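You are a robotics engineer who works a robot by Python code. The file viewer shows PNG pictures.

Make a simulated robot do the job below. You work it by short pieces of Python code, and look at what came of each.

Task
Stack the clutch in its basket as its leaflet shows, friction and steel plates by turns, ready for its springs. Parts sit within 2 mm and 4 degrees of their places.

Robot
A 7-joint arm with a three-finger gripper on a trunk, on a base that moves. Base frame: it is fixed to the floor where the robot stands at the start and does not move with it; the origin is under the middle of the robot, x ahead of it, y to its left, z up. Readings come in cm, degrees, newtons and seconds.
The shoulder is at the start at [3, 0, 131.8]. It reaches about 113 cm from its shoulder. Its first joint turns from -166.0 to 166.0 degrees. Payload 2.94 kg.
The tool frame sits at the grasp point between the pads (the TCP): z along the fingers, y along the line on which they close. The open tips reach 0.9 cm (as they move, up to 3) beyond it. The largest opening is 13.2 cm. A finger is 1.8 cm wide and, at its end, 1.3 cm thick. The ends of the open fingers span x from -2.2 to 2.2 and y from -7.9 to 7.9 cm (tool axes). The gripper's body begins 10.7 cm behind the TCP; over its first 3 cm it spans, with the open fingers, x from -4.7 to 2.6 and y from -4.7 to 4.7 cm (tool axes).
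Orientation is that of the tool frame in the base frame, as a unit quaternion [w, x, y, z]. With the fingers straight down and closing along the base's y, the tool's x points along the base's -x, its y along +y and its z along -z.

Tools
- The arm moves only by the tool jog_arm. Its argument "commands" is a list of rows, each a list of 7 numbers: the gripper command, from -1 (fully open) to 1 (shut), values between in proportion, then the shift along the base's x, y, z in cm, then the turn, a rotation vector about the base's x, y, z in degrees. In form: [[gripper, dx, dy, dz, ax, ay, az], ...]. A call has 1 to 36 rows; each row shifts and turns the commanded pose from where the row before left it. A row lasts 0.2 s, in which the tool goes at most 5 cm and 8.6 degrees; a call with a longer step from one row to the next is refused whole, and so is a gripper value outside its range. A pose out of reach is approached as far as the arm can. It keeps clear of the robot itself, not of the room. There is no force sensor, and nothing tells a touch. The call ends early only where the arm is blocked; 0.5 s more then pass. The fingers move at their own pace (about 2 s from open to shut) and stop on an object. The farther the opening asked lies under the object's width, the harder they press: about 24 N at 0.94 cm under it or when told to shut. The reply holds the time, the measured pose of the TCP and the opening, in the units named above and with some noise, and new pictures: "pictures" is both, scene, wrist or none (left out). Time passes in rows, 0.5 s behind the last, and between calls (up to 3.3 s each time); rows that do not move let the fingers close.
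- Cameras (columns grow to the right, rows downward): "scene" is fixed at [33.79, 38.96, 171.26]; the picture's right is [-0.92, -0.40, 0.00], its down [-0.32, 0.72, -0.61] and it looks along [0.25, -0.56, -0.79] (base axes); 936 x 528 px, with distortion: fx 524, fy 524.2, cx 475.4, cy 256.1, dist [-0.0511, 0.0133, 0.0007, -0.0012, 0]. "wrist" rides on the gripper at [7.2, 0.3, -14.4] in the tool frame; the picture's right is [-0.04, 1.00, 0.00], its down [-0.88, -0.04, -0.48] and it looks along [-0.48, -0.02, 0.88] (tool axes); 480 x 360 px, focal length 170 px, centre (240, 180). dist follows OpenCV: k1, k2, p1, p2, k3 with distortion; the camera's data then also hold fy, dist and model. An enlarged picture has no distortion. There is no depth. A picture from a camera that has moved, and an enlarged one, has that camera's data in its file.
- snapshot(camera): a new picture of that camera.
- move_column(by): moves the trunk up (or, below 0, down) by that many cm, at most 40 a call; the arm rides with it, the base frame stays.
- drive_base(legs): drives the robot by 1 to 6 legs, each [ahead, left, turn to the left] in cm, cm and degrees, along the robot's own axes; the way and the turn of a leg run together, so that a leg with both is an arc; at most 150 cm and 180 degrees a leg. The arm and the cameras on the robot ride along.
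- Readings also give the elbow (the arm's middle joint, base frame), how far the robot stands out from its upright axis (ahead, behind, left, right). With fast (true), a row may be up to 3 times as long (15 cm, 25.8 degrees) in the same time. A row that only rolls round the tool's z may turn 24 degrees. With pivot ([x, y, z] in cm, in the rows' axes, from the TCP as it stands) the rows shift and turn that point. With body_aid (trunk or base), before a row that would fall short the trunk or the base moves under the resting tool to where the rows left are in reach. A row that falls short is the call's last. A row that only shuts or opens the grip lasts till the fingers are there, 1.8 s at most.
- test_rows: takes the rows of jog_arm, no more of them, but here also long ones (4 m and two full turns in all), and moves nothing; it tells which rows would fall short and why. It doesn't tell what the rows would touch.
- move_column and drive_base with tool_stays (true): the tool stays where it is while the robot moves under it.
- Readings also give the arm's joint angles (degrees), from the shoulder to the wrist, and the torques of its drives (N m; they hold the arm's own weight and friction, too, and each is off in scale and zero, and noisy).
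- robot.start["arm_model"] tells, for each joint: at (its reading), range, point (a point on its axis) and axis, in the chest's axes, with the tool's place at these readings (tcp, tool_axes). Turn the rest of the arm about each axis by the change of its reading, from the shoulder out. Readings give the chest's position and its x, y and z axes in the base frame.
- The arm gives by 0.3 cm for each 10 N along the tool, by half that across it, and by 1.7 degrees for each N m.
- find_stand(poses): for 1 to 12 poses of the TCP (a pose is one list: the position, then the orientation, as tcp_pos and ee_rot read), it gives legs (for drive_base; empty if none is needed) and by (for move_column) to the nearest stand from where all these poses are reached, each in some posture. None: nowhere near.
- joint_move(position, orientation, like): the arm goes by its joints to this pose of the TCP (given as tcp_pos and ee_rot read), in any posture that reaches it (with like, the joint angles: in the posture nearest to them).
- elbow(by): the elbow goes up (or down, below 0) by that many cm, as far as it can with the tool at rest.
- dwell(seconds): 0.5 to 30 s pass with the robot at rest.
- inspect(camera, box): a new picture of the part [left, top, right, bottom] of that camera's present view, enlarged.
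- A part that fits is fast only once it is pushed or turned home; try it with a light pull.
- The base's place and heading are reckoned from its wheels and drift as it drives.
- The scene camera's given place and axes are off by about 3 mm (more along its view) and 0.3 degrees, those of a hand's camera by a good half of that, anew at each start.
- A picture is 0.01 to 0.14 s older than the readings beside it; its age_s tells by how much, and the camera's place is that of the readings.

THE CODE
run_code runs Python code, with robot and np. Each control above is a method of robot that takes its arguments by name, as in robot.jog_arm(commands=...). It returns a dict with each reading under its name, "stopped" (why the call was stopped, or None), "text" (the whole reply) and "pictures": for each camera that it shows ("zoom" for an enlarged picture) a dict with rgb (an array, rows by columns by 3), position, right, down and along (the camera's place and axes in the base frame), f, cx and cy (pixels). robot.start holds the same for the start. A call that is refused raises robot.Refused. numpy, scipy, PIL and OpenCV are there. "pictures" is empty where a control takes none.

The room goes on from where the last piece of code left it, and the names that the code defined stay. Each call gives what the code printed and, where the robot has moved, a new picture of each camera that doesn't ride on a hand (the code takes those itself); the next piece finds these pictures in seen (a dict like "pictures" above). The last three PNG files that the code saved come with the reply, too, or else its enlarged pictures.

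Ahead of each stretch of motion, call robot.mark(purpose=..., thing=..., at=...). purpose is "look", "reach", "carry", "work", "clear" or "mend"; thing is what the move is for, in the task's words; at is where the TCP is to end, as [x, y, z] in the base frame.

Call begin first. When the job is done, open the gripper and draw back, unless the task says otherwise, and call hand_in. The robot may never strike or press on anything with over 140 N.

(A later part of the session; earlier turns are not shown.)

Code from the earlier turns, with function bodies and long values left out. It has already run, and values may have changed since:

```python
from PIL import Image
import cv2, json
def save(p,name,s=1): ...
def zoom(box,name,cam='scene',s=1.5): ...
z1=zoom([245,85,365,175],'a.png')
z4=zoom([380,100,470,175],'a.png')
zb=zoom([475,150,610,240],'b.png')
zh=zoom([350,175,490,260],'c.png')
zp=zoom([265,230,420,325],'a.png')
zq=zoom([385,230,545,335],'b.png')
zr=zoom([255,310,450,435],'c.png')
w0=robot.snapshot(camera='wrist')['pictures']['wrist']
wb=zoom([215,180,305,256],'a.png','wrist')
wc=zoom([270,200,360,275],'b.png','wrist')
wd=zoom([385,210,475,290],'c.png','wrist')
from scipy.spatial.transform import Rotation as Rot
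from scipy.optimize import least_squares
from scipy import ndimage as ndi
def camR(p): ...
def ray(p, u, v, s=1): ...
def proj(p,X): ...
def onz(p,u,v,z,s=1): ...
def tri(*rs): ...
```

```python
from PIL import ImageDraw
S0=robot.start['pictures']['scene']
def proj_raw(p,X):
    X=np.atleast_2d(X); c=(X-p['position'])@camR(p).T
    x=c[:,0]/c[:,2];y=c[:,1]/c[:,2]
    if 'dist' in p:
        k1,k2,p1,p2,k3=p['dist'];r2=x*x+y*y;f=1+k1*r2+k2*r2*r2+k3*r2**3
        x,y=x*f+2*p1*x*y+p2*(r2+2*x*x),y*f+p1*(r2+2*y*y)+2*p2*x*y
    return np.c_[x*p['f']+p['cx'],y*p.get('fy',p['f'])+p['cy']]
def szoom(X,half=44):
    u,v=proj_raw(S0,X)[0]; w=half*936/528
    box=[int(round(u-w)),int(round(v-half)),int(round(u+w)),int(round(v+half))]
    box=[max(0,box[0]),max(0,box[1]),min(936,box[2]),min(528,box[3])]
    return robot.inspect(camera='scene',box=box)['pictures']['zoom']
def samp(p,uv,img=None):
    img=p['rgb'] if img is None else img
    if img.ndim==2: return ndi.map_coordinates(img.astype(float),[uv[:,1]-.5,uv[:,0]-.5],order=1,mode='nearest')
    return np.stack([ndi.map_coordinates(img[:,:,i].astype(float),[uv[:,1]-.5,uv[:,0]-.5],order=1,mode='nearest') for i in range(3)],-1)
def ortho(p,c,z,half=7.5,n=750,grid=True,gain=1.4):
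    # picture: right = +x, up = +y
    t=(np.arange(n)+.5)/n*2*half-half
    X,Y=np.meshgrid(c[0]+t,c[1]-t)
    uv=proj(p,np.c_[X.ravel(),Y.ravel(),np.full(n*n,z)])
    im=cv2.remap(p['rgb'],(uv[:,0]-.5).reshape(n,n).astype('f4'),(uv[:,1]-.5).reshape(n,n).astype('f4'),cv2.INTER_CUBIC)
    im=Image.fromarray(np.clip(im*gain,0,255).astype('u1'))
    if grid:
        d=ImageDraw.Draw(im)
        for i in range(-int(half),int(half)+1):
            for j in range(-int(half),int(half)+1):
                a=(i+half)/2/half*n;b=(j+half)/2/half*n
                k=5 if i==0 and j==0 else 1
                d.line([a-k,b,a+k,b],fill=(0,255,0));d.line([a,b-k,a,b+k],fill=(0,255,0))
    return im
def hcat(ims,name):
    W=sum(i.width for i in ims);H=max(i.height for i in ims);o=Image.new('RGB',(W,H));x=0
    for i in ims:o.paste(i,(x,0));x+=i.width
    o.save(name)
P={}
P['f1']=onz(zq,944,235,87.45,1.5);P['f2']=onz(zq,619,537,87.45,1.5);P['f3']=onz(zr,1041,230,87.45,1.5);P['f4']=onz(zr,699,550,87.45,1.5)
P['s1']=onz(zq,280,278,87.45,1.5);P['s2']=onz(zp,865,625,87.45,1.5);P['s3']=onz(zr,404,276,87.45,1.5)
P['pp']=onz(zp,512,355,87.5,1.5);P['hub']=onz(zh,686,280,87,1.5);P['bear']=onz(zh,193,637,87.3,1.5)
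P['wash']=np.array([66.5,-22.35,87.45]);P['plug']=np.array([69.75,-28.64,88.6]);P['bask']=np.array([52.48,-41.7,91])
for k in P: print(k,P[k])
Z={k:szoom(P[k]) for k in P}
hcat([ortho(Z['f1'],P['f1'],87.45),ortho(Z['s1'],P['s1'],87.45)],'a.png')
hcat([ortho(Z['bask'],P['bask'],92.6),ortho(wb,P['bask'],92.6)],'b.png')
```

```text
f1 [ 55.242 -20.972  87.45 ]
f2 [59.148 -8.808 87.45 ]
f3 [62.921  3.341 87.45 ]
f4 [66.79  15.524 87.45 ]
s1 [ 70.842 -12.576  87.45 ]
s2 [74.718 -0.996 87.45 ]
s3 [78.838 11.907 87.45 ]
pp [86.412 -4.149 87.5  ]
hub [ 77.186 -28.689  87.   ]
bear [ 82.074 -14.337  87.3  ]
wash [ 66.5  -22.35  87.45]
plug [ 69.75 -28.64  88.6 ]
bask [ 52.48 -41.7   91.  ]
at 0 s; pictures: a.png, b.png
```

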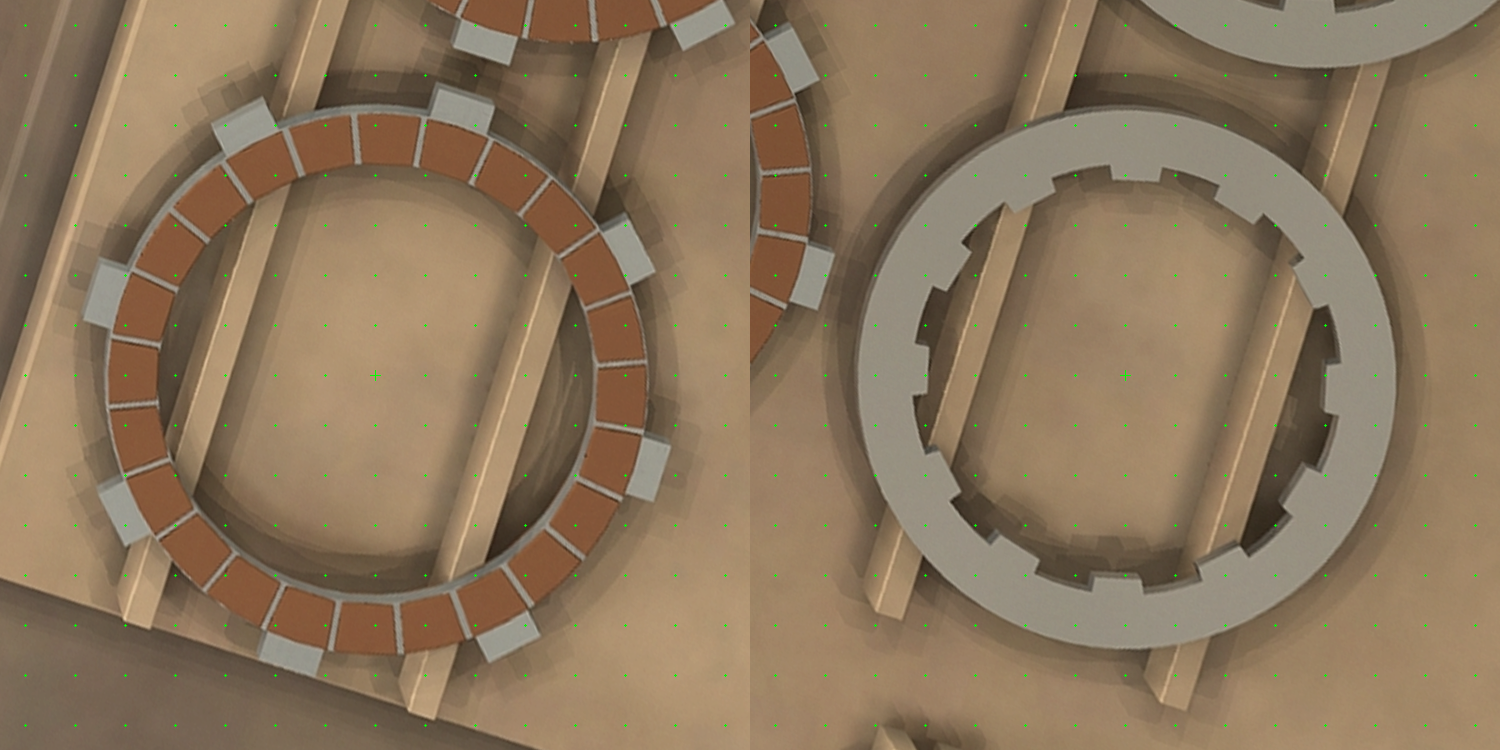

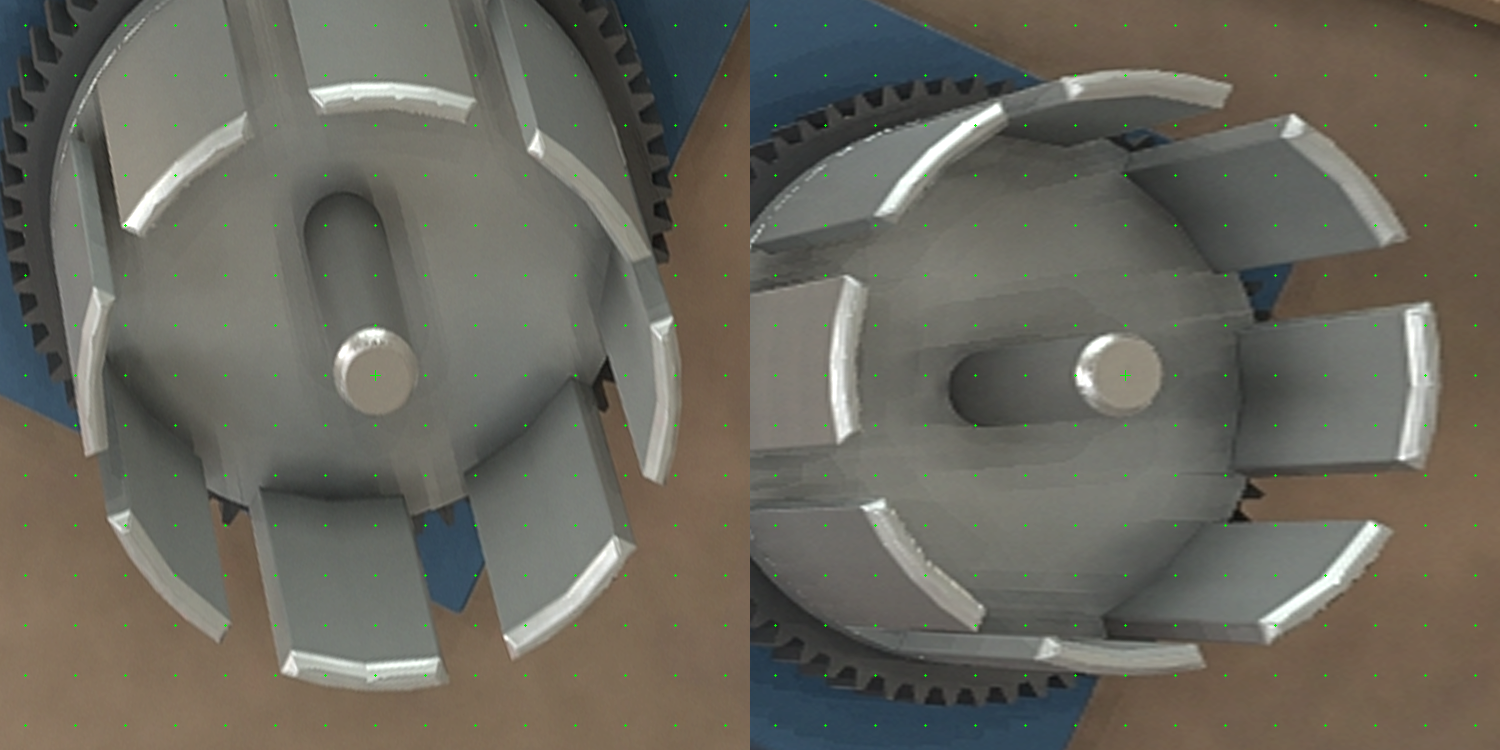

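```python
def tight(k,X,hw=250,hh=250,s=3):
    p=Z[k] if isinstance(k,str) else k
    u,v=proj(p,X)[0]; u=int(u);v=int(v)
    im=Image.fromarray(np.clip(p['rgb']*1.4,0,255).astype('u1')).crop((u-hw,v-hh,u+hw,v+hh)).resize((2*hw*s,2*hh*s),Image.BICUBIC)
    return im,(u-hw,v-hh,s)
im,o1=tight('hub',P['hub']+[0,0,1],150,140,4); im.save('a.png')
im,o2=tight('pp',P['pp'],190,160,4); im.save('b.png')
i1,o3=tight('bear',P['bear'],60,60,5);i2,o4=tight('wash',P['wash'],60,60,5);i3,o5=tight('plug',P['plug']-[0,0,1],60,60,5)
hcat([i1,i2,i3],'c.png');print(o1,o2,o3,o4,o5,Z['hub']['f'])
```

```text
(317, 105, 4) (282, 101, 4) (409, 201, 5) (405, 203, 5) (410, 223, 5) 3116.5
at 0 s; pictures: a.png, b.png, c.png
```

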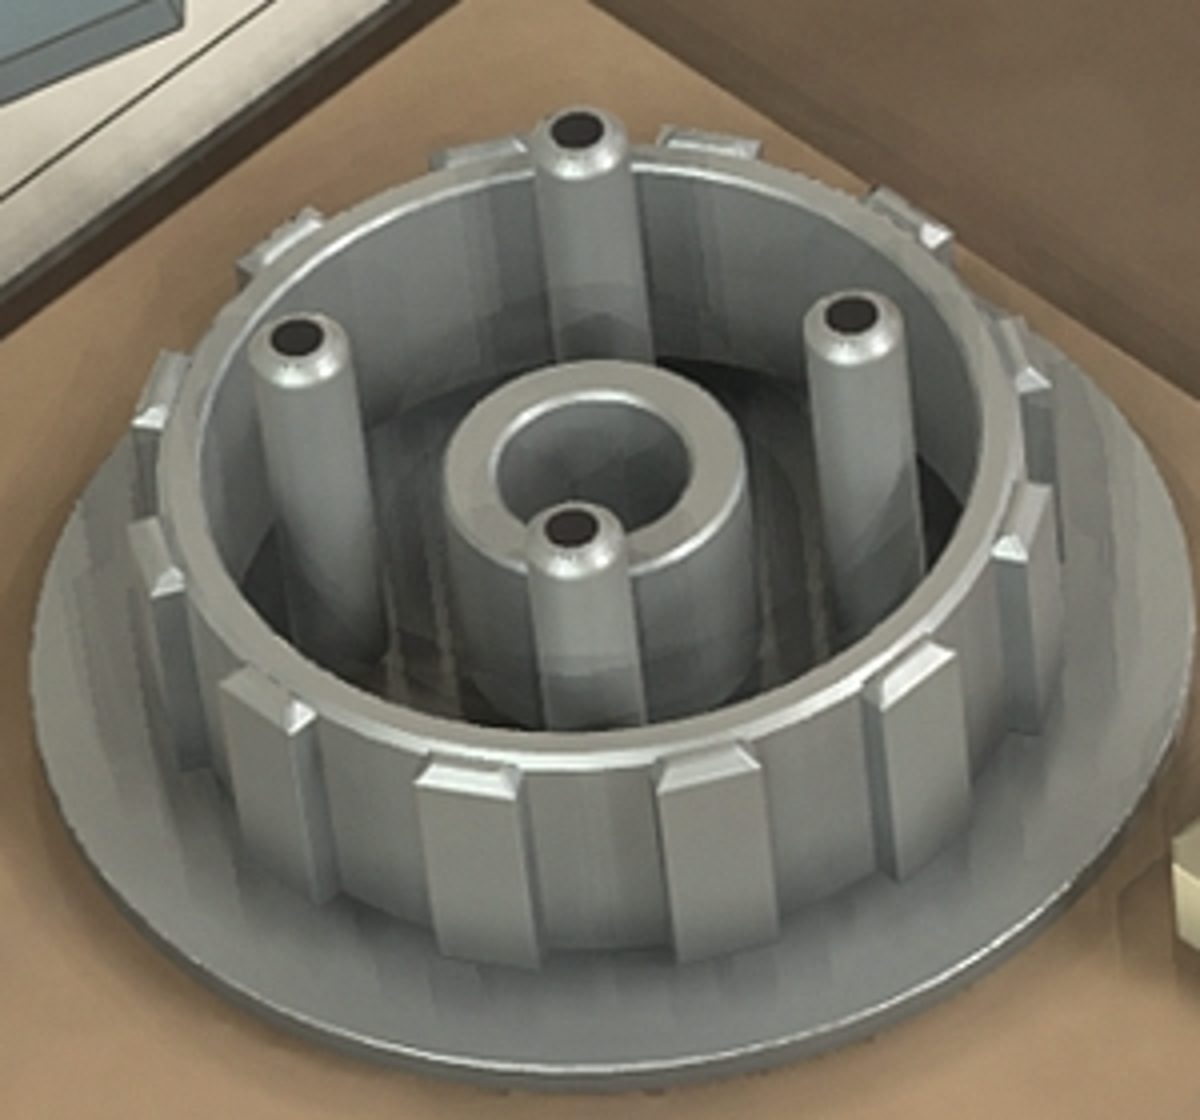

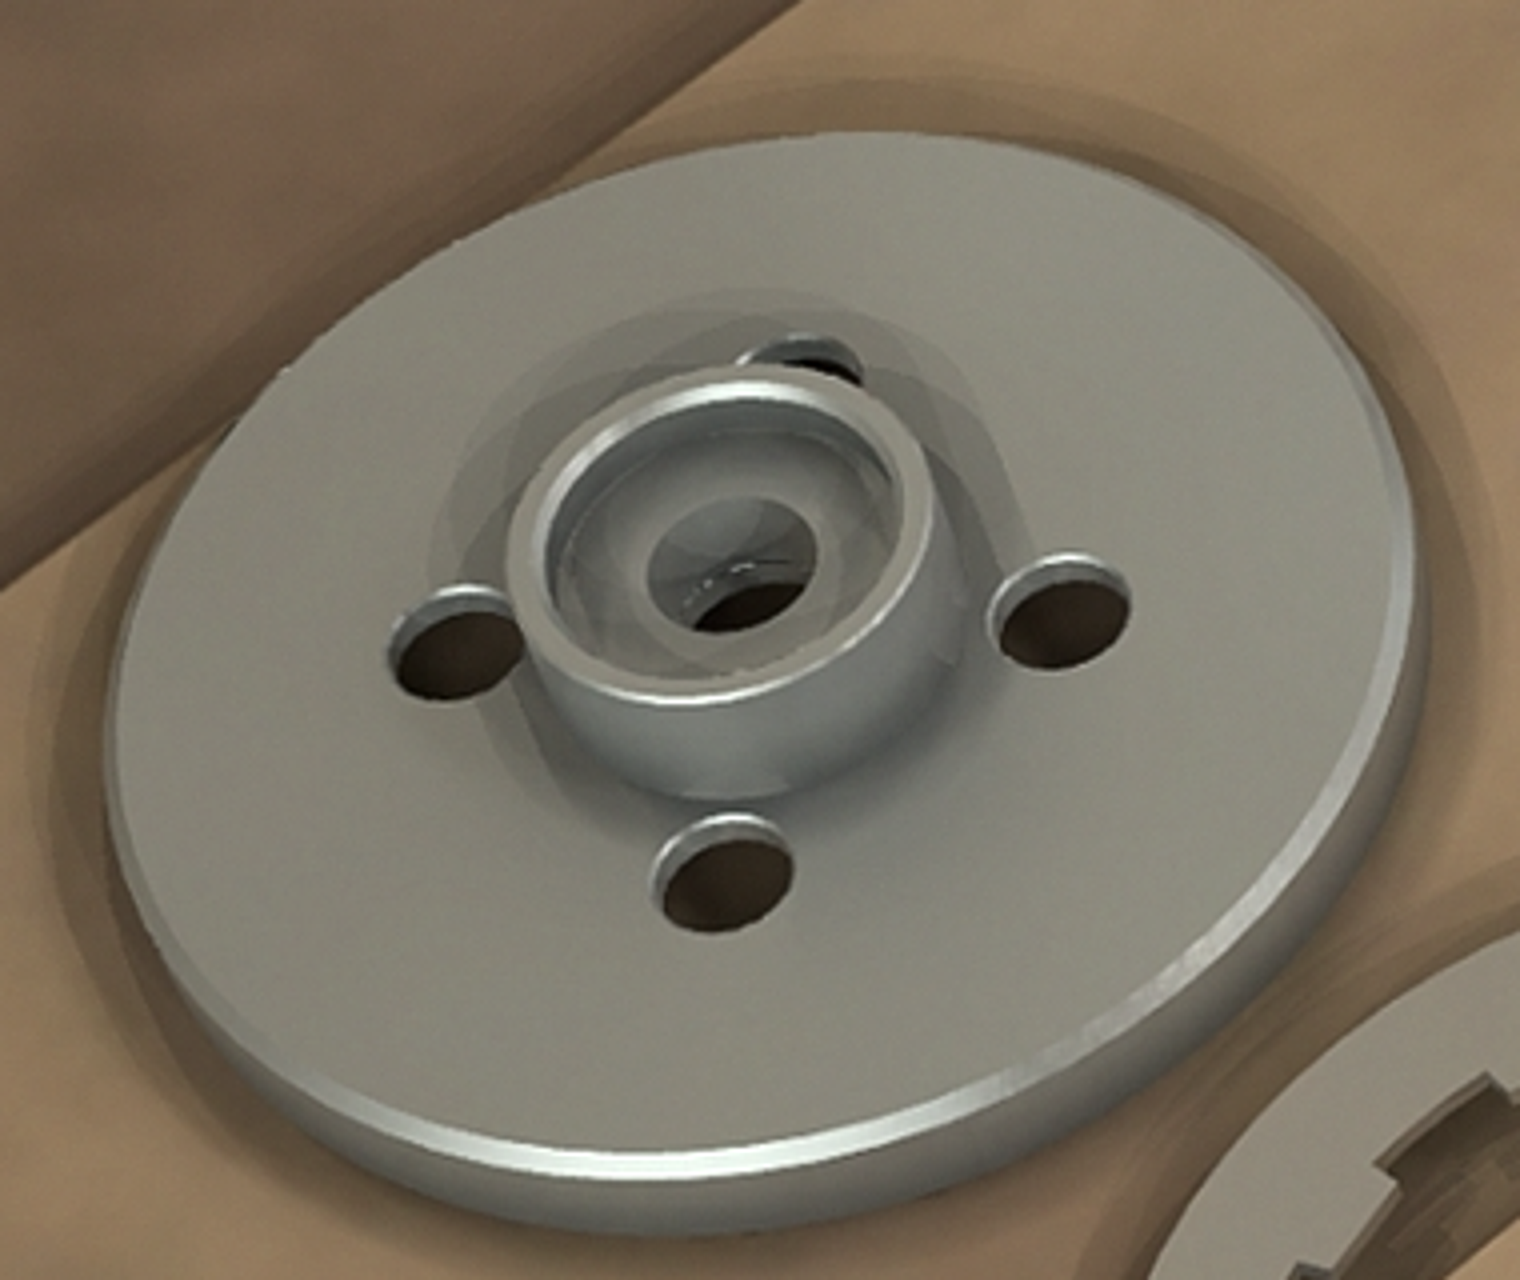

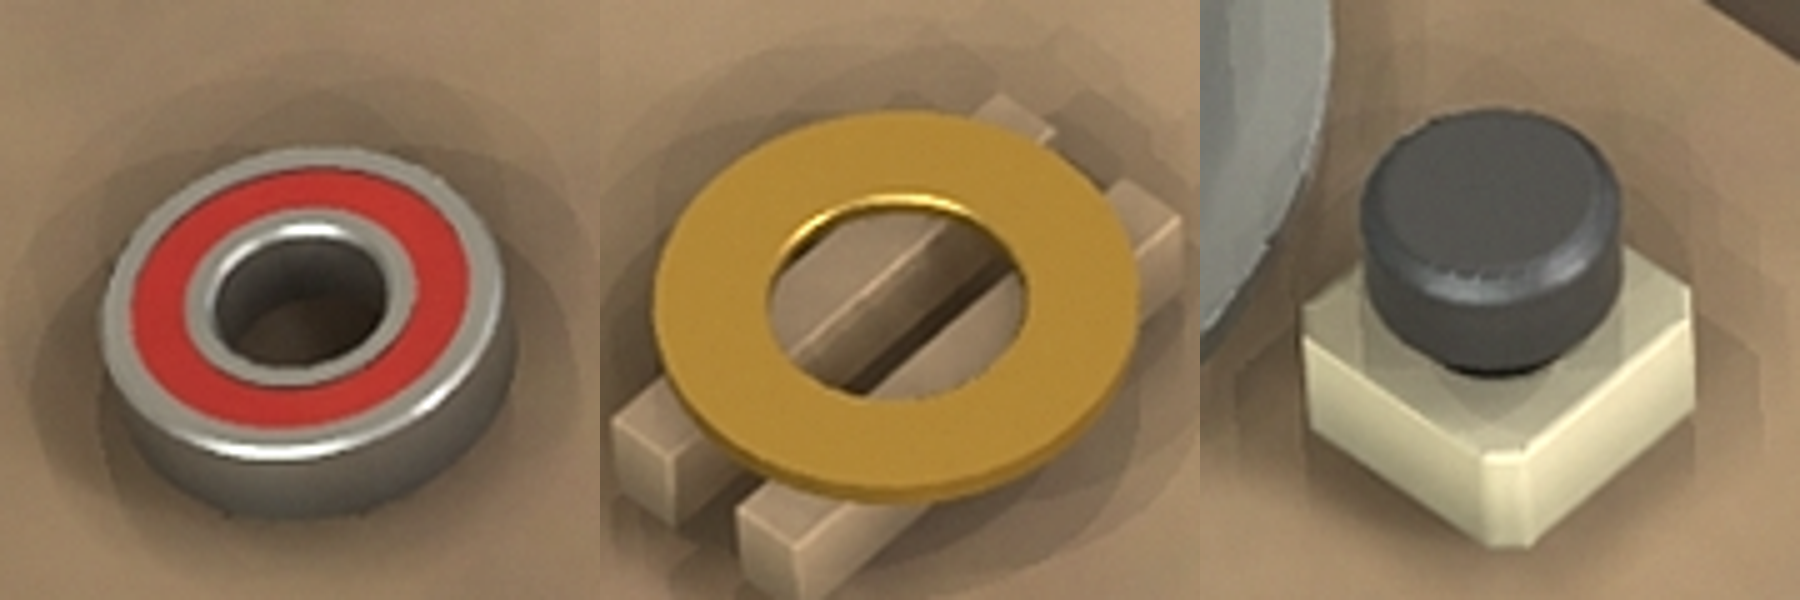

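```python
def uvc(o,x,y,dx=0): return (o[0]+(x-dx)/o[2],o[1]+y/o[2])
def circfit(pts):
    pts=np.array(pts);A=np.c_[2*pts[:,:2],np.ones(len(pts))];b=(pts[:,:2]**2).sum(1)
    s=np.linalg.lstsq(A,b,rcond=None)[0];r=np.sqrt(s[2]+s[0]**2+s[1]**2)
    return s[:2],r,np.std(np.linalg.norm(pts[:,:2]-s[:2],axis=1))
def cz(p,o,pts,z,dx=0): return circfit([onz(p,*uvc(o,x,y,dx),z) for x,y in pts])
def coax(p,o,pts,c,dx=0):
    f=lambda z: cz(p,o,pts,z[0],dx)[0]-c[:2]
    z=least_squares(f,[88.]).x[0]; return round(z,3),cz(p,o,pts,z,dx)
def vert(p,o,a,b,z,dx=0):
    X=onz(p,*uvc(o,*a,dx),z); f=lambda h: proj(p,[X[0],X[1],h[0]])[0]-np.array(uvc(o,*b,dx))
    return least_squares(f,[z]).x[0]-z
print('rail',vert(Z['wash'],o4,(677,452),(677,527),87.25,600),'washer t',vert(Z['wash'],o4,(900,488),(901,503),87.45,600))
print('washer',cz(Z['wash'],o4,[(653,305),(900,110),(1140,290),(900,488)],87.45,600),cz(Z['wash'],o4,[(765,300),(900,193),(1030,295),(895,402)],87.45,600))
print('bearing h',vert(Z['bear'],o3,(290,452),(300,522),87.25),cz(Z['bear'],o3,[(100,315),(315,146),(505,290),(290,455)],87.25),cz(Z['bear'],o3,[(215,312),(312,237),(388,295),(295,368)],87.2))
print('stand h',vert(Z['plug'],o5,(1503,462),(1506,548),87.45,1200),'head',vert(Z['plug'],o5,(1490,280),(1494,372),88.6,1200),cz(Z['plug'],o5,[(1360,212),(1492,108),(1622,205),(1490,305)],88.6,1200))
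H=Z['hub']
print('flange t',vert(H,o1,(600,1067),(601,1092),86.8))
fl=cz(H,o1,[(30,660),(165,930),(600,1067),(1065,895),(1194,620),(1100,392),(80,490)],86.8);print('flange',fl)
print('drum inner',coax(H,o1,[(200,450),(590,730),(985,440),(700,172),(400,200),(300,660),(900,635)],fl[0]))
print('drum outer',coax(H,o1,[(160,480),(590,768),(1022,450),(800,168),(370,183),(370,728),(820,716)],fl[0]))
print('boss outer',coax(H,o1,[(443,470),(595,360),(748,460),(680,558),(510,562)],fl[0]))
print('boss inner',coax(H,o1,[(497,470),(595,403),(692,460),(650,525)],fl[0]))
print('posts',coax(H,o1,[(578,129),(296,338),(852,314),(572,527)],fl[0]))
print('spline h',vert(H,o1,(517,797),(540,968),89.3))
Q=Z['pp']
print('pp t',vert(Q,o2,(650,1152),(660,1238),87.45))
pf=cz(Q,o2,[(118,720),(650,1152),(1395,590),(880,132),(1200,985),(330,1065),(460,245)],87.45);print('pp',pf)
print('boss',coax(Q,o2,[(508,570),(760,363),(932,510),(670,703)],pf[0]))
print('seat',coax(Q,o2,[(548,570),(755,400),(903,505),(680,678)],pf[0]))
print('seat floor',coax(Q,o2,[(646,580),(745,496),(818,550),(718,634)],pf[0]))
print('holes',coax(Q,o2,[(1059,611),(722,873),(458,642)],pf[0]), cz(Q,o2,[(987,620),(1070,551),(1132,600),(1050,671)],87.45))
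```

```text
rail -0.8241890452296445 washer t -0.1649320244901702
washer (array([ 66.564, -22.378]), np.float64(1.7013256666987915), np.float64(0.0065449030310571555)) (array([ 66.56 , -22.384]), np.float64(0.933119081668166), np.float64(0.010862873891023118))
bearing h -0.7546412189727221 (array([ 82.112, -14.395]), np.float64(1.3921104443700112), np.float64(0.005686167014945901)) (array([ 82.135, -14.4  ]), np.float64(0.5918920783812721), np.float64(0.004796312985646887))
stand h -0.9298478436462148 head -0.9778962244511291 (array([ 69.804, -28.641]), np.float64(0.9509043093127119), np.float64(0.009583544260455028))
flange t -0.33697296380587716
flange (array([ 77.29, -28.92]), np.float64(5.383049879475716), np.float64(0.03384509409831144))
drum inner (np.float64(89.268), (array([ 77.259, -28.94 ]), np.float64(3.628397119128631), np.float64(0.07785558867788298)))
drum outer (np.float64(89.261), (array([ 77.276, -28.929]), np.float64(3.9757072415532164), np.float64(0.06050272028702145)))
boss outer (np.float64(88.948), (array([ 77.267, -28.934]), np.float64(1.3869228351183758), np.float64(0.011672230950288583)))
boss inner (np.float64(88.911), (array([ 77.287, -28.922]), np.float64(0.8818959785278506), np.float64(0.011074109008826464)))
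posts (np.float64(90.798), (array([ 77.299, -28.914]), np.float64(2.5042278203186528), np.float64(0.004368014963424871)))
spline h -2.276556341074624
pp t -1.1139827499688977
pp (array([86.424, -4.322]), np.float64(5.274360802408823), np.float64(0.10259058258586212))
boss (np.float64(88.888), (array([86.484, -4.249]), np.float64(1.7298278834914635), np.float64(0.010792929124006746)))
seat (np.float64(88.782), (array([86.471, -4.265]), np.float64(1.433316062457336), np.float64(0.007983347342033336)))
seat floor (np.float64(88.431), (array([86.492, -4.239]), np.float64(0.7035762205056858), np.float64(0.0037816381763979947)))
holes (np.float64(87.526), (array([86.49 , -4.242]), np.float64(2.4782827293745124), np.float64(6.078346855521334e-14))) (array([84.342, -5.445]), np.float64(0.6078814294512446), np.float64(0.011235449619662764))
at 0 s; pictures: none, as the robot has not moved
```

```python
src=np.float32([[659,327],[880,175],[989,421],[776,578]])/1.5
Hm=cv2.getPerspectiveTransform(src,np.float32([[50,50],[850,50],[850,850],[50,850]]))
a=Image.fromarray(np.clip(cv2.warpPerspective(z4['rgb'],Hm,(900,900),flags=cv2.INTER_CUBIC)*1.5,0,255).astype('u1'));a.save('a.png')
f1=zoom([120,155,200,215],'b.png','wrist',2); f2=zoom([285,140,365,215],'c.png','wrist',2)
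for x,y in [(578,129),(296,338),(852,314),(572,527)]:
    X=onz(H,*uvc(o1,x,y),90.8)[:2]-fl[0];print(np.degrees(np.arctan2(X[1],X[0])))
for x,y in [(1059,611),(722,873),(458,642)]:
    X=onz(Q,*uvc(o2,x,y),87.526)[:2]-[86.49,-4.242];print(np.degrees(np.arctan2(X[1],X[0])))
```

```text
-62.967361084458574
27.380934815826166
-153.14776439345238
116.90172458710688
-152.1073068824744
117.21947636932326
26.789830186945224
at 0 s; pictures: a.png, b.png, c.png
```

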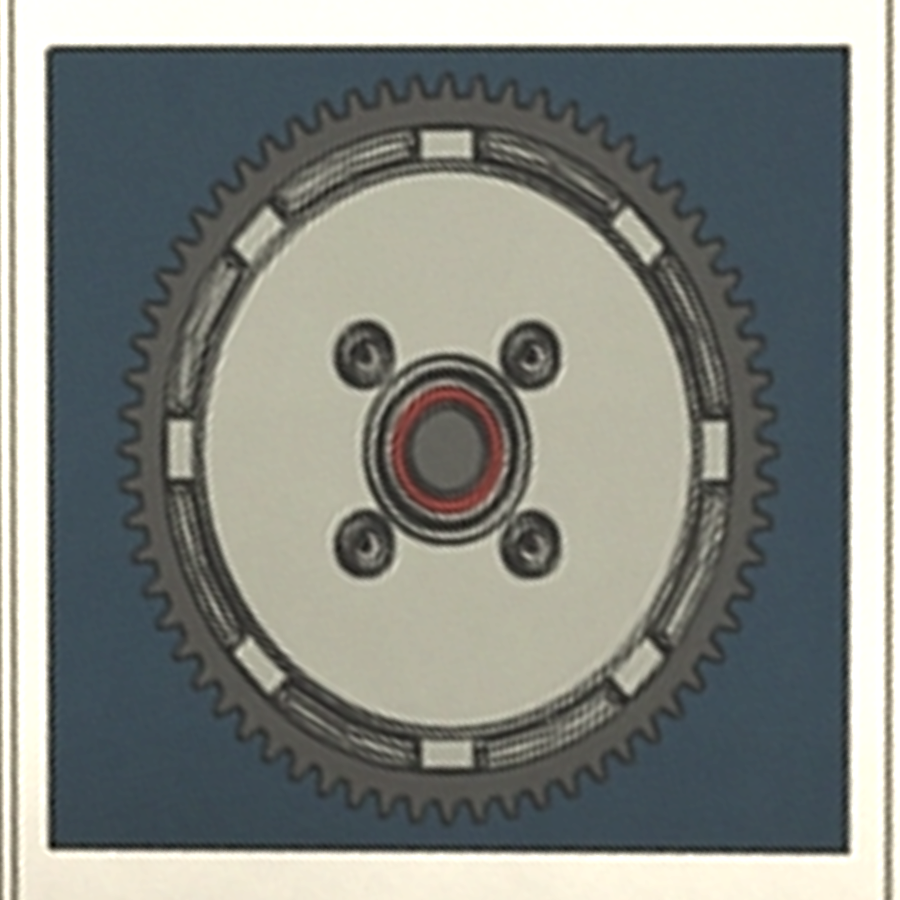

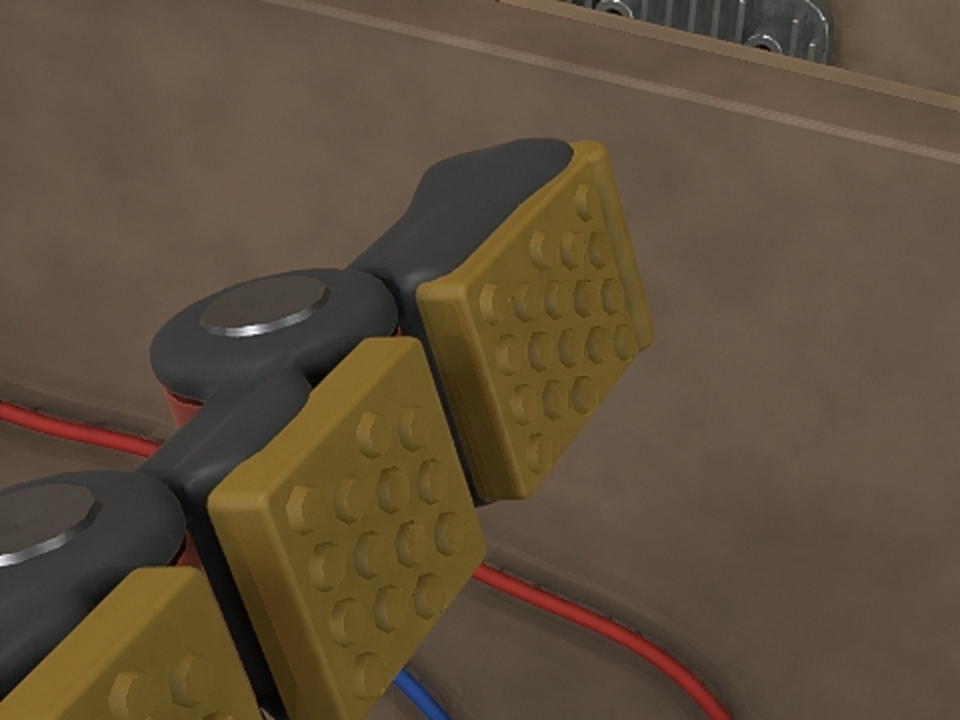

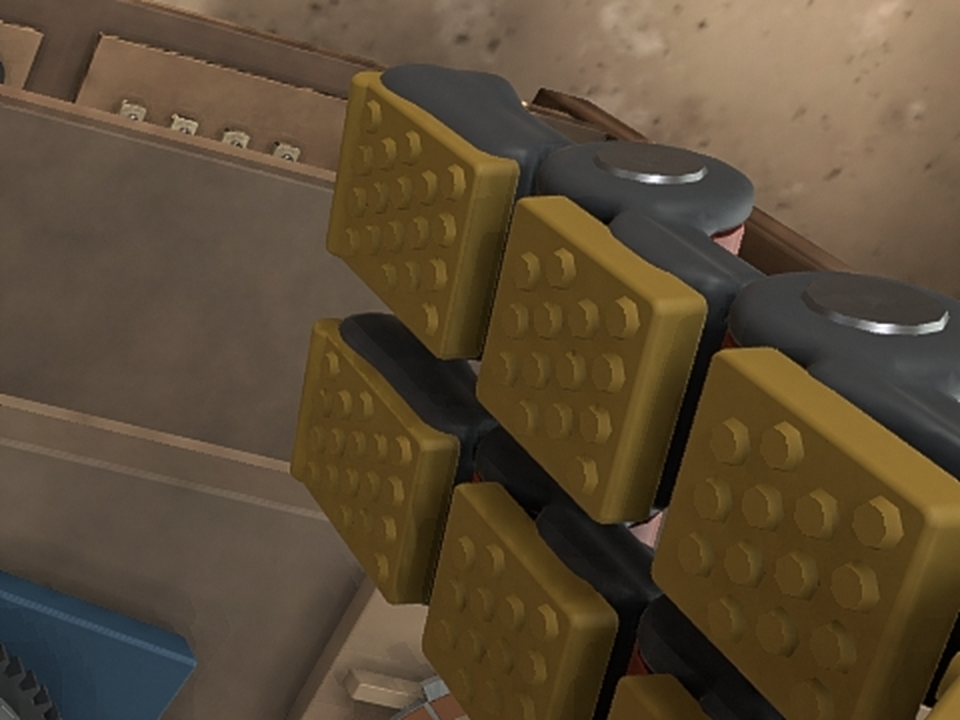

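```python
for i in range(4):
    r=robot.snapshot(camera='wrist'); p=r['pictures']['wrist']
    print({k:v for k,v in r.items() if k not in('pictures','text')},p['position'],p['along'])
print(r['text'])
R0=np.diag([-1.,1,-1])
def Rz(a): return Rot.from_euler('z',a,degrees=True).as_matrix()
def Rtool(yaw): return Rz(yaw)@R0
def quat(R): q=Rot.from_matrix(R).as_quat(); return [float(q[3]),float(q[0]),float(q[1]),float(q[2])]
def qR(q): return Rot.from_quat([q[1],q[2],q[3],q[0]]).as_matrix()
poses=[[float(x) for x in (P[k][0],P[k][1],z)]+quat(Rtool(0)) for k,z in [('f1',89),('f4',89),('s3',89),('pp',90),('hub',90),('bear',89),('bask',92),('pp',100),('bask',105)]]
print(robot.find_stand(poses=poses))
for k in ['pp','s3','hub','bear']:
    d=P[k]+[0,0,3]-np.array(robot.start['tcp_pos'])
    print(k,robot.test_rows(commands=[[-1,*map(float,d),0,0,0]])['text'])
```

```text
{'stopped': None, 'taken': ''} [ 18.67 -45.37 125.42] [ 0.473 -0.019 -0.881]
{'stopped': None, 'taken': ''} [ 18.67 -45.37 125.42] [ 0.473 -0.019 -0.881]
{'stopped': None, 'taken': ''} [ 18.67 -45.37 125.42] [ 0.473 -0.019 -0.881]
{'stopped': None, 'taken': ''} [ 18.67 -45.37 125.42] [ 0.473 -0.019 -0.881]
taken
{'stopped': None, 'text': 'legs: [[15.0, 0.0, 0.0]]\nby: 0.0', 'legs': [[15.0, 0.0, 0.0]], 'by': 0.0, 'pictures': {}}
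pp every row is in reach
s3 every row is in reach
hub every row is in reach
bear every row is in reach
at 0 s; pictures: scene
```

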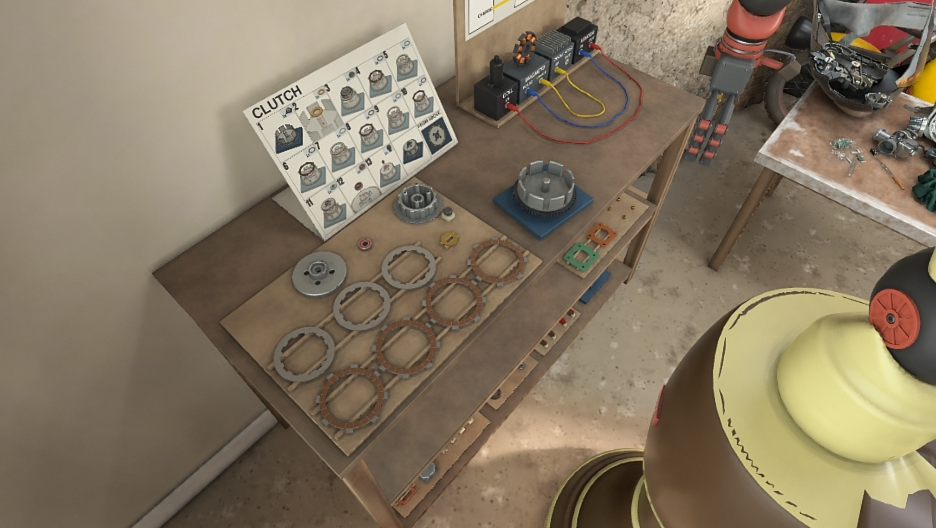

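```python
import time
def hires(cam,box,sc=6):
    W,Hh=(480,360) if cam=='wrist' else (936,528)
    f0,cx0,cy0=(170.2,240,180) if cam=='wrist' else (524,475.4,256.1)
    l,t,r,b=[int(round(x)) for x in (max(box[0],0),max(box[1],0),min(box[2],W),min(box[3],Hh))]
    tw,th=int(W/sc),int(Hh/sc); m=3 if cam=='wrist' else 8
    nx=max(1,int(np.ceil((r-l-m)/(tw-m))));ny=max(1,int(np.ceil((b-t-m)/(th-m))))
    xs=np.linspace(l,r-tw,nx) if nx>1 else [(l+r-tw)/2]; ys=np.linspace(t,b-th,ny) if ny>1 else [(t+b-th)/2]
    T=[]
    for y in ys:
        for x in xs:
            x=int(np.clip(round(x),0,W-tw));y=int(np.clip(round(y),0,Hh-th))
            T.append(robot.inspect(camera=cam,box=[x,y,x+tw,y+th])['pictures']['zoom'])
    F=T[0]['f']; h,w=T[0]['rgb'].shape[:2]
    x0=min(-p['cx']/p['f'] for p in T);x1=max((w-p['cx'])/p['f'] for p in T);y0=min(-p['cy']/p['f'] for p in T);y1=max((h-p['cy'])/p['f'] for p in T)
    out={k:T[0][k] for k in('position','right','down','along')};out.update(f=F,cx=-x0*F,cy=-y0*F,cam=cam)
    OW,OH=int(round((x1-x0)*F)),int(round((y1-y0)*F));acc=np.zeros((OH,OW,3),'f4');ws=np.zeros((OH,OW,1),'f4')
    wt=np.minimum(np.minimum(np.arange(w)+.5,w-np.arange(w)-.5)[None,:],np.minimum(np.arange(h)+.5,h-np.arange(h)-.5)[:,None]).clip(0,12).astype('f4')
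    for p in T:
        s=F/p['f'];A=np.array([[s,0,out['cx']-p['cx']*s+.5*s-.5],[0,s,out['cy']-p['cy']*s+.5*s-.5]])
        ww=cv2.warpAffine(wt,A,(OW,OH))[:,:,None]
        acc+=cv2.warpAffine(p['rgb'].astype('f4'),A,(OW,OH),flags=cv2.INTER_CUBIC,borderMode=cv2.BORDER_REPLICATE)*ww;ws+=ww
    out['rgb']=np.clip(acc/np.maximum(ws,1e-6),0,255).astype('u1'); return out
t=time.time(); W0=hires('wrist',[120,140,470,290]); print(time.time()-t,W0['rgb'].shape)
t=time.time(); SC0=hires('scene',[265,150,600,435]); print(time.time()-t,SC0['rgb'].shape)
save(W0,'a.png',.7);save(SC0,'b.png',.7)
```

```text
11.030570983886719 (900, 2100, 3)
21.994039297103882 (1700, 2008, 3)
at 0 s; pictures: a.png, b.png
```

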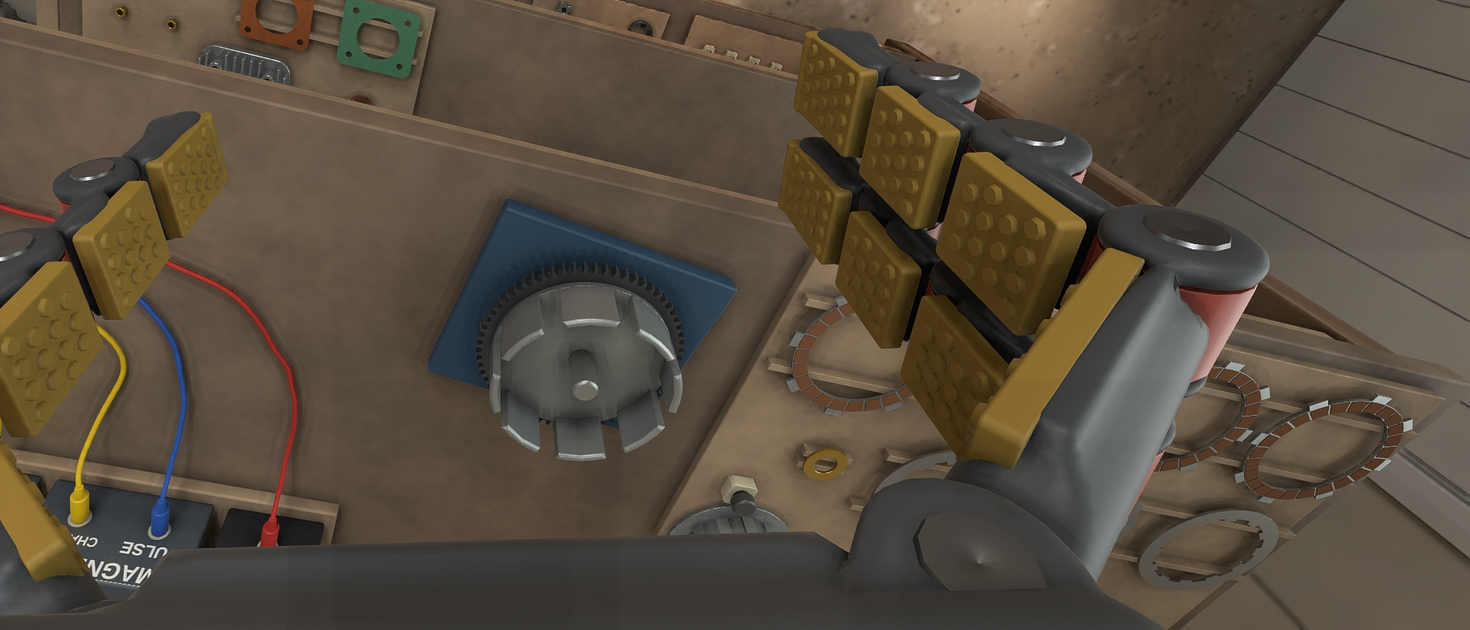

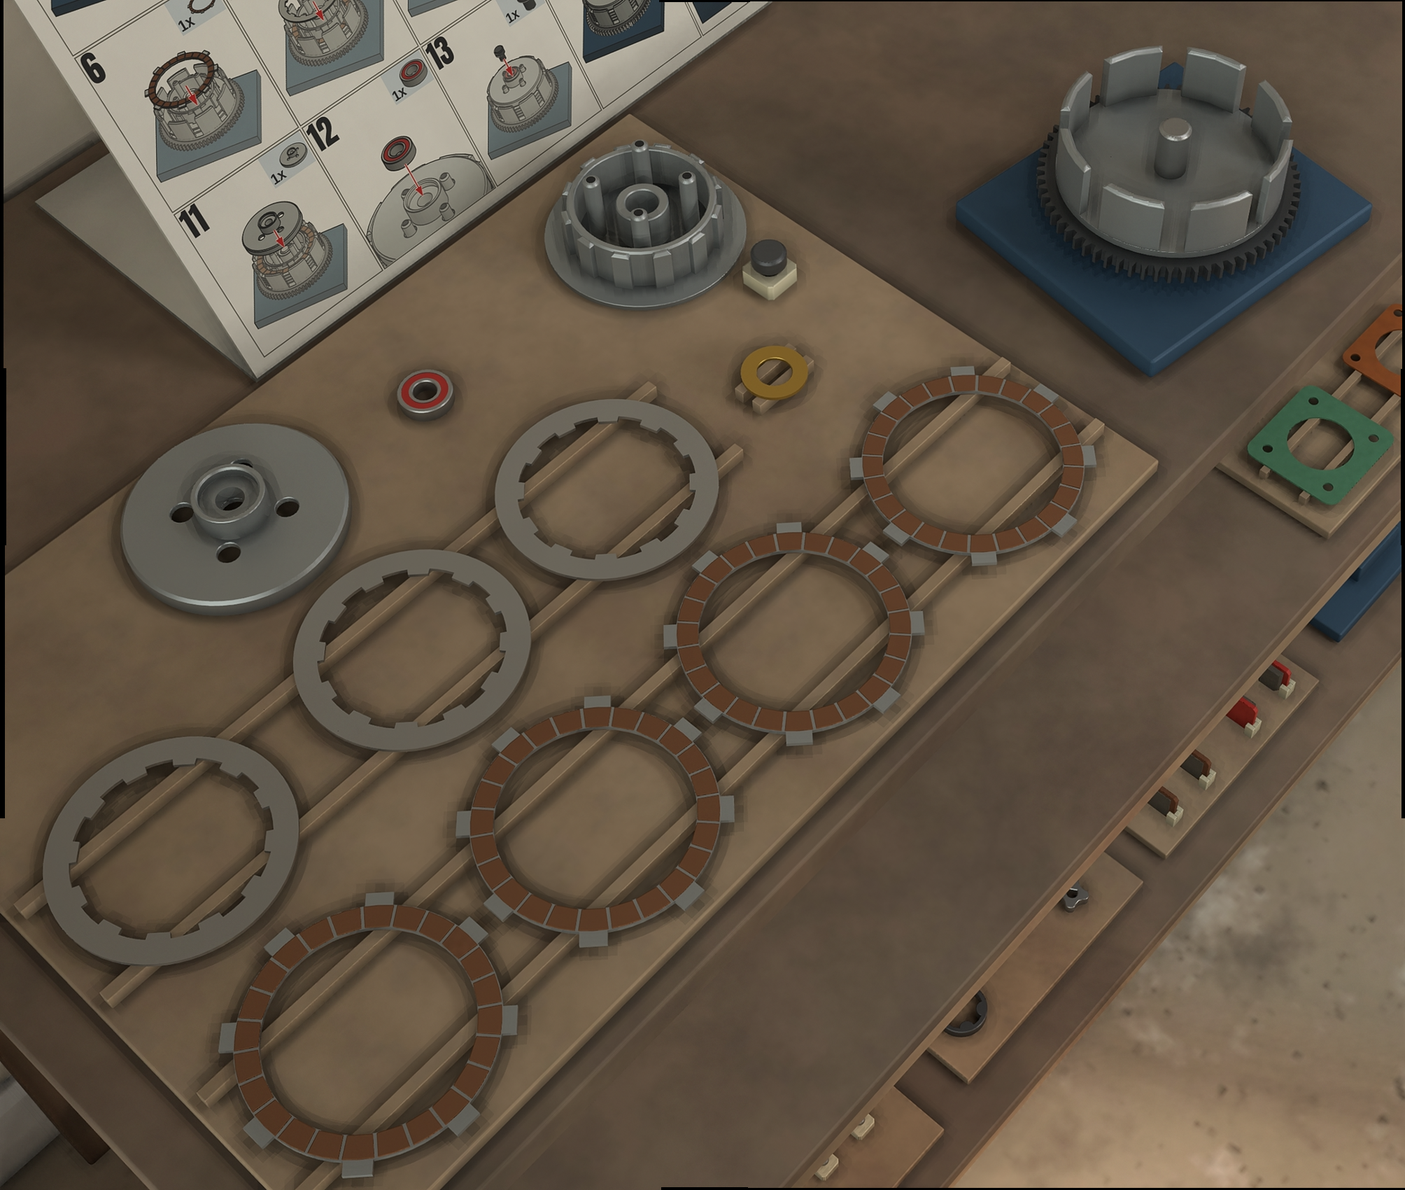

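```python
tcp0=np.array(robot.start['tcp_pos']);Rt0=qR(robot.start['ee_rot'])
def totool(p,pos,R):
    q=dict(p);q['position']=R.T@(np.array(p['position'])-pos)
    for k in('right','down','along'):q[k]=R.T@np.array(p[k])
    return q
T1=totool(f1,tcp0,Rt0);T2=totool(f2,tcp0,Rt0);print(T1['position'],T1['right'],T1['down'],T1['along'])
def onplane(p,u,v,ax,val,s=1):
    o,d=ray(p,u,v,s);return o+d*(val-o[ax])/d[ax]
for n,(u,v) in dict(tipN=(604,146),tipF=(655,342),rootN=(463,292),rootF=(523,498)).items(): print('single',n,onplane(T1,u,v,1,-6.61,2))
for n,(u,v) in dict(tipN=(352,76),tipF=(326,250),rootN=(478,165),rootF=(441,358),tipN2=(316,323),tipF2=(290,474),rootN2=(424,444),rootF2=(391,602)).items(): print('double',n,onplane(T2,u,v,1,6.61,2))
# leaflet corners
bl=onz(z1,0,0,0) 
def ray_raw(u,v):
    K=np.array([[524,0,475.4],[0,524.2,256.1],[0,0,1]]);x,y=cv2.undistortPoints(np.array([[[u,v]]],float),K,S0['dist'])[0,0]
    d=camR(S0).T@[x,y,1];return S0['position'],d/np.linalg.norm(d)
def rz(u,v,z): o,d=ray_raw(u,v);return o+d*(z-o[2])/d[2]
A,B=rz(324,241,85.45),rz(458,142,85.45);print('leaflet foot',A,B)
e=(B-A)/np.linalg.norm(B-A)
for (u,v),C in (((243,110),A),((406,23),B)):
    o,d=ray_raw(u,v);print('top',o+d*((C-o)@e)/(d@e))
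print('table',rz(152,271,85.45),rz(344,478,85.45),rz(704,98,85.45))
```

```text
[  7.189   0.15  -14.476] [-0.044  0.999 -0.002] [-0.879 -0.039 -0.475] [-0.475 -0.019  0.88 ]
single tipN [ 0.974 -6.61   0.093]
single tipF [-0.782 -6.61   0.092]
single rootN [ 1.058 -6.61  -2.472]
single rootF [-0.562 -6.61  -2.514]
double tipN [2.012 6.61  0.827]
double tipF [0.201 6.61  0.776]
double rootN [ 2.13  6.61 -1.89]
double rootF [ 0.373  6.61  -1.933]
double tipN2 [-0.604  6.61   0.731]
double tipF2 [-2.464  6.61   0.767]
double rootN2 [-0.485  6.61  -1.945]
double rootF2 [-2.216  6.61  -1.936]
leaflet foot [ 91.513 -12.649  85.45 ] [ 78.843 -53.081  85.45 ]
top [105.031 -16.885 112.244]
top [ 92.944 -57.5   111.497]
table [119.838   8.387  85.45 ] [61.638 26.818 85.45 ] [ 24.78  -97.581  85.45 ]
at 0 s; pictures: none, as the robot has not moved
```

```python
def sR(s): return Rot.from_rotvec(np.radians([s[4],s[5],0])).as_matrix()@Rtool(s[3])
def Rs(R,near=0):
    z=-R[:,2]; ax=np.cross([0,0,1],z); n=np.linalg.norm(ax); rv=ax/n*np.arcsin(n) if n>1e-9 else np.zeros(3)
    M=Rot.from_rotvec(-rv).as_matrix()@R@R0; y=np.degrees(np.arctan2(M[1,0],M[0,0])); y=near+(y-near+180)%360-180
    return np.array([y,*np.degrees(rv[:2])])
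cmd=np.array([*tcp0,0,0,0.]); gw=13.2; LOG=[]
def g_of(w): return float(np.clip(1-2*w/13.2,-1,1))
def plan(wps,w=None,v=4.5,acc=1.3,rad=4.,wspan=(0,1),dec=None):
    pts=[cmd.copy()]+[np.array(list(p)+list(cmd[len(p):]),float) for p in wps]
    L=lambda d: max(np.linalg.norm(d[:3]),np.linalg.norm(d[3:])*4.5/8.0)
    path=[pts[0]]
    for i in range(1,len(pts)-1):
        a,b,c=pts[i-1],pts[i],pts[i+1]; r=rad[i-1] if np.ndim(rad) else rad
        ra=min(r/max(L(b-a),1e-6),.5 if i>1 else .8);rc=min(r/max(L(c-b),1e-6),.5 if i<len(pts)-2 else .8)
        p0=b+(a-b)*ra;p2=b+(c-b)*rc
        path+=[(1-t)**2*p0+2*t*(1-t)*b+t*t*p2 for t in np.linspace(0,1,20)]
    path.append(pts[-1]);path=np.array(path)
    s=np.r_[0,np.cumsum([L(d)+1e-9 for d in np.diff(path,axis=0)])];dec=dec or acc
    n=1
    while True:
        k=np.arange(n); st=np.minimum(np.minimum((k+.6)*acc,(n-k-.5)*dec),v)
        if st.sum()>=s[-1]:break
        n+=1
    ss=np.r_[0,np.cumsum(st)]*s[-1]/st.sum()
    Sx=np.stack([np.interp(ss,s,path[:,j]) for j in range(6)],1)
    w=gw if w is None else w; rows=[]
    for i in range(n):
        f=np.clip(((i+1)/n-wspan[0])/(wspan[1]-wspan[0]),0,1)
        rv=np.degrees(Rot.from_matrix(sR(Sx[i+1])@sR(Sx[i]).T).as_rotvec())
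        rows.append([g_of(gw+(w-gw)*f)]+[float(x) for x in np.r_[Sx[i+1,:3]-Sx[i,:3],rv]])
    return rows,pts[-1],w
def meas(r): return np.r_[r['tcp_pos'],Rs(qR(r['ee_rot']),cmd[3])]
def run(rows,end,w,show=True):
    global cmd,gw,last
    for i in range(0,len(rows),36):
        r=robot.jog_arm(commands=rows[i:i+36])
        if r['stopped']: print('STOPPED',r['text']);break
    cmd=np.array(end,float);gw=w;last=r;LOG.append((cmd.copy(),{k:v for k,v in r.items() if k!='pictures'}))
    if show: print(len(rows),'rows; cmd',cmd,'meas',meas(r),'w',r['gripper_width'],'t',r['time_s'],'\n  q',r['joint angles'],'chest',r['chest position'])
    return r
def go(wps,**k): return run(*plan(wps,**k))
def grip(w): return run([[g_of(w),0,0,0,0,0,0]],cmd,w)
def mark(p,t,at): robot.mark(purpose=p,thing=t,at=[round(float(x),2) for x in at[:3]])
pl=plan([[66.56,-22.38,102,72.6],[66.56,-22.38,94.5,72.6]],w=4.8,rad=6,wspan=(0,.8))
print(robot.test_rows(commands=pl[0])['text'])
mark('reach','thrust washer',[66.56,-22.38,90])
r=run(*pl);print(r['text'])
w1=robot.snapshot(camera='wrist')['pictures']['wrist'];save(w1,'a.png',2.5)
print(totool(w1,np.array(r['tcp_pos']),qR(r['ee_rot']))['position'])
```

```text
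every row is in reach
16 rows; cmd [ 66.56 -22.38  94.5   72.6    0.     0.  ] meas [ 66.39  -22.15   94.84   72.434   0.025   0.16 ] w 4.79 t 4.4 
  q [19.5, 43.0, 27.1, 71.6, 0.2, 38.2, -92.1] chest [0.81, -0.15, 131.62]
time_s: 4.4
tcp_pos: [66.39, -22.15, 94.84]
ee_rot: [-0.001, -0.591, 0.807, 0.001]
gripper_width: 4.79
joint angles: [19.5, 43.0, 27.1, 71.6, 0.2, 38.2, -92.1]
joint torques: [-1.3, -35.9, -20.33, -10.49, 0.23, -0.05, 0.07]
elbow: [38.41, -12.41, 151.98]
joints allow a turn about the tool's z of: [260.0, -80.0]
trunk travel left (down, up): [-38.1, 15.9]
robot x, y, heading: [-0.0, 0.27, -0.2]
stands out: [72.8, 27.0, 27.1, 31.6]
chest position: [0.81, -0.15, 131.62]
chest axes: [[1.0, 0.0, -0.0058], [0.0, 1.0, 0.001], [0.0058, -0.001, 1.0]]
[  7.382   0.244 -14.306]
at 4 s; pictures: scene, a.png
```

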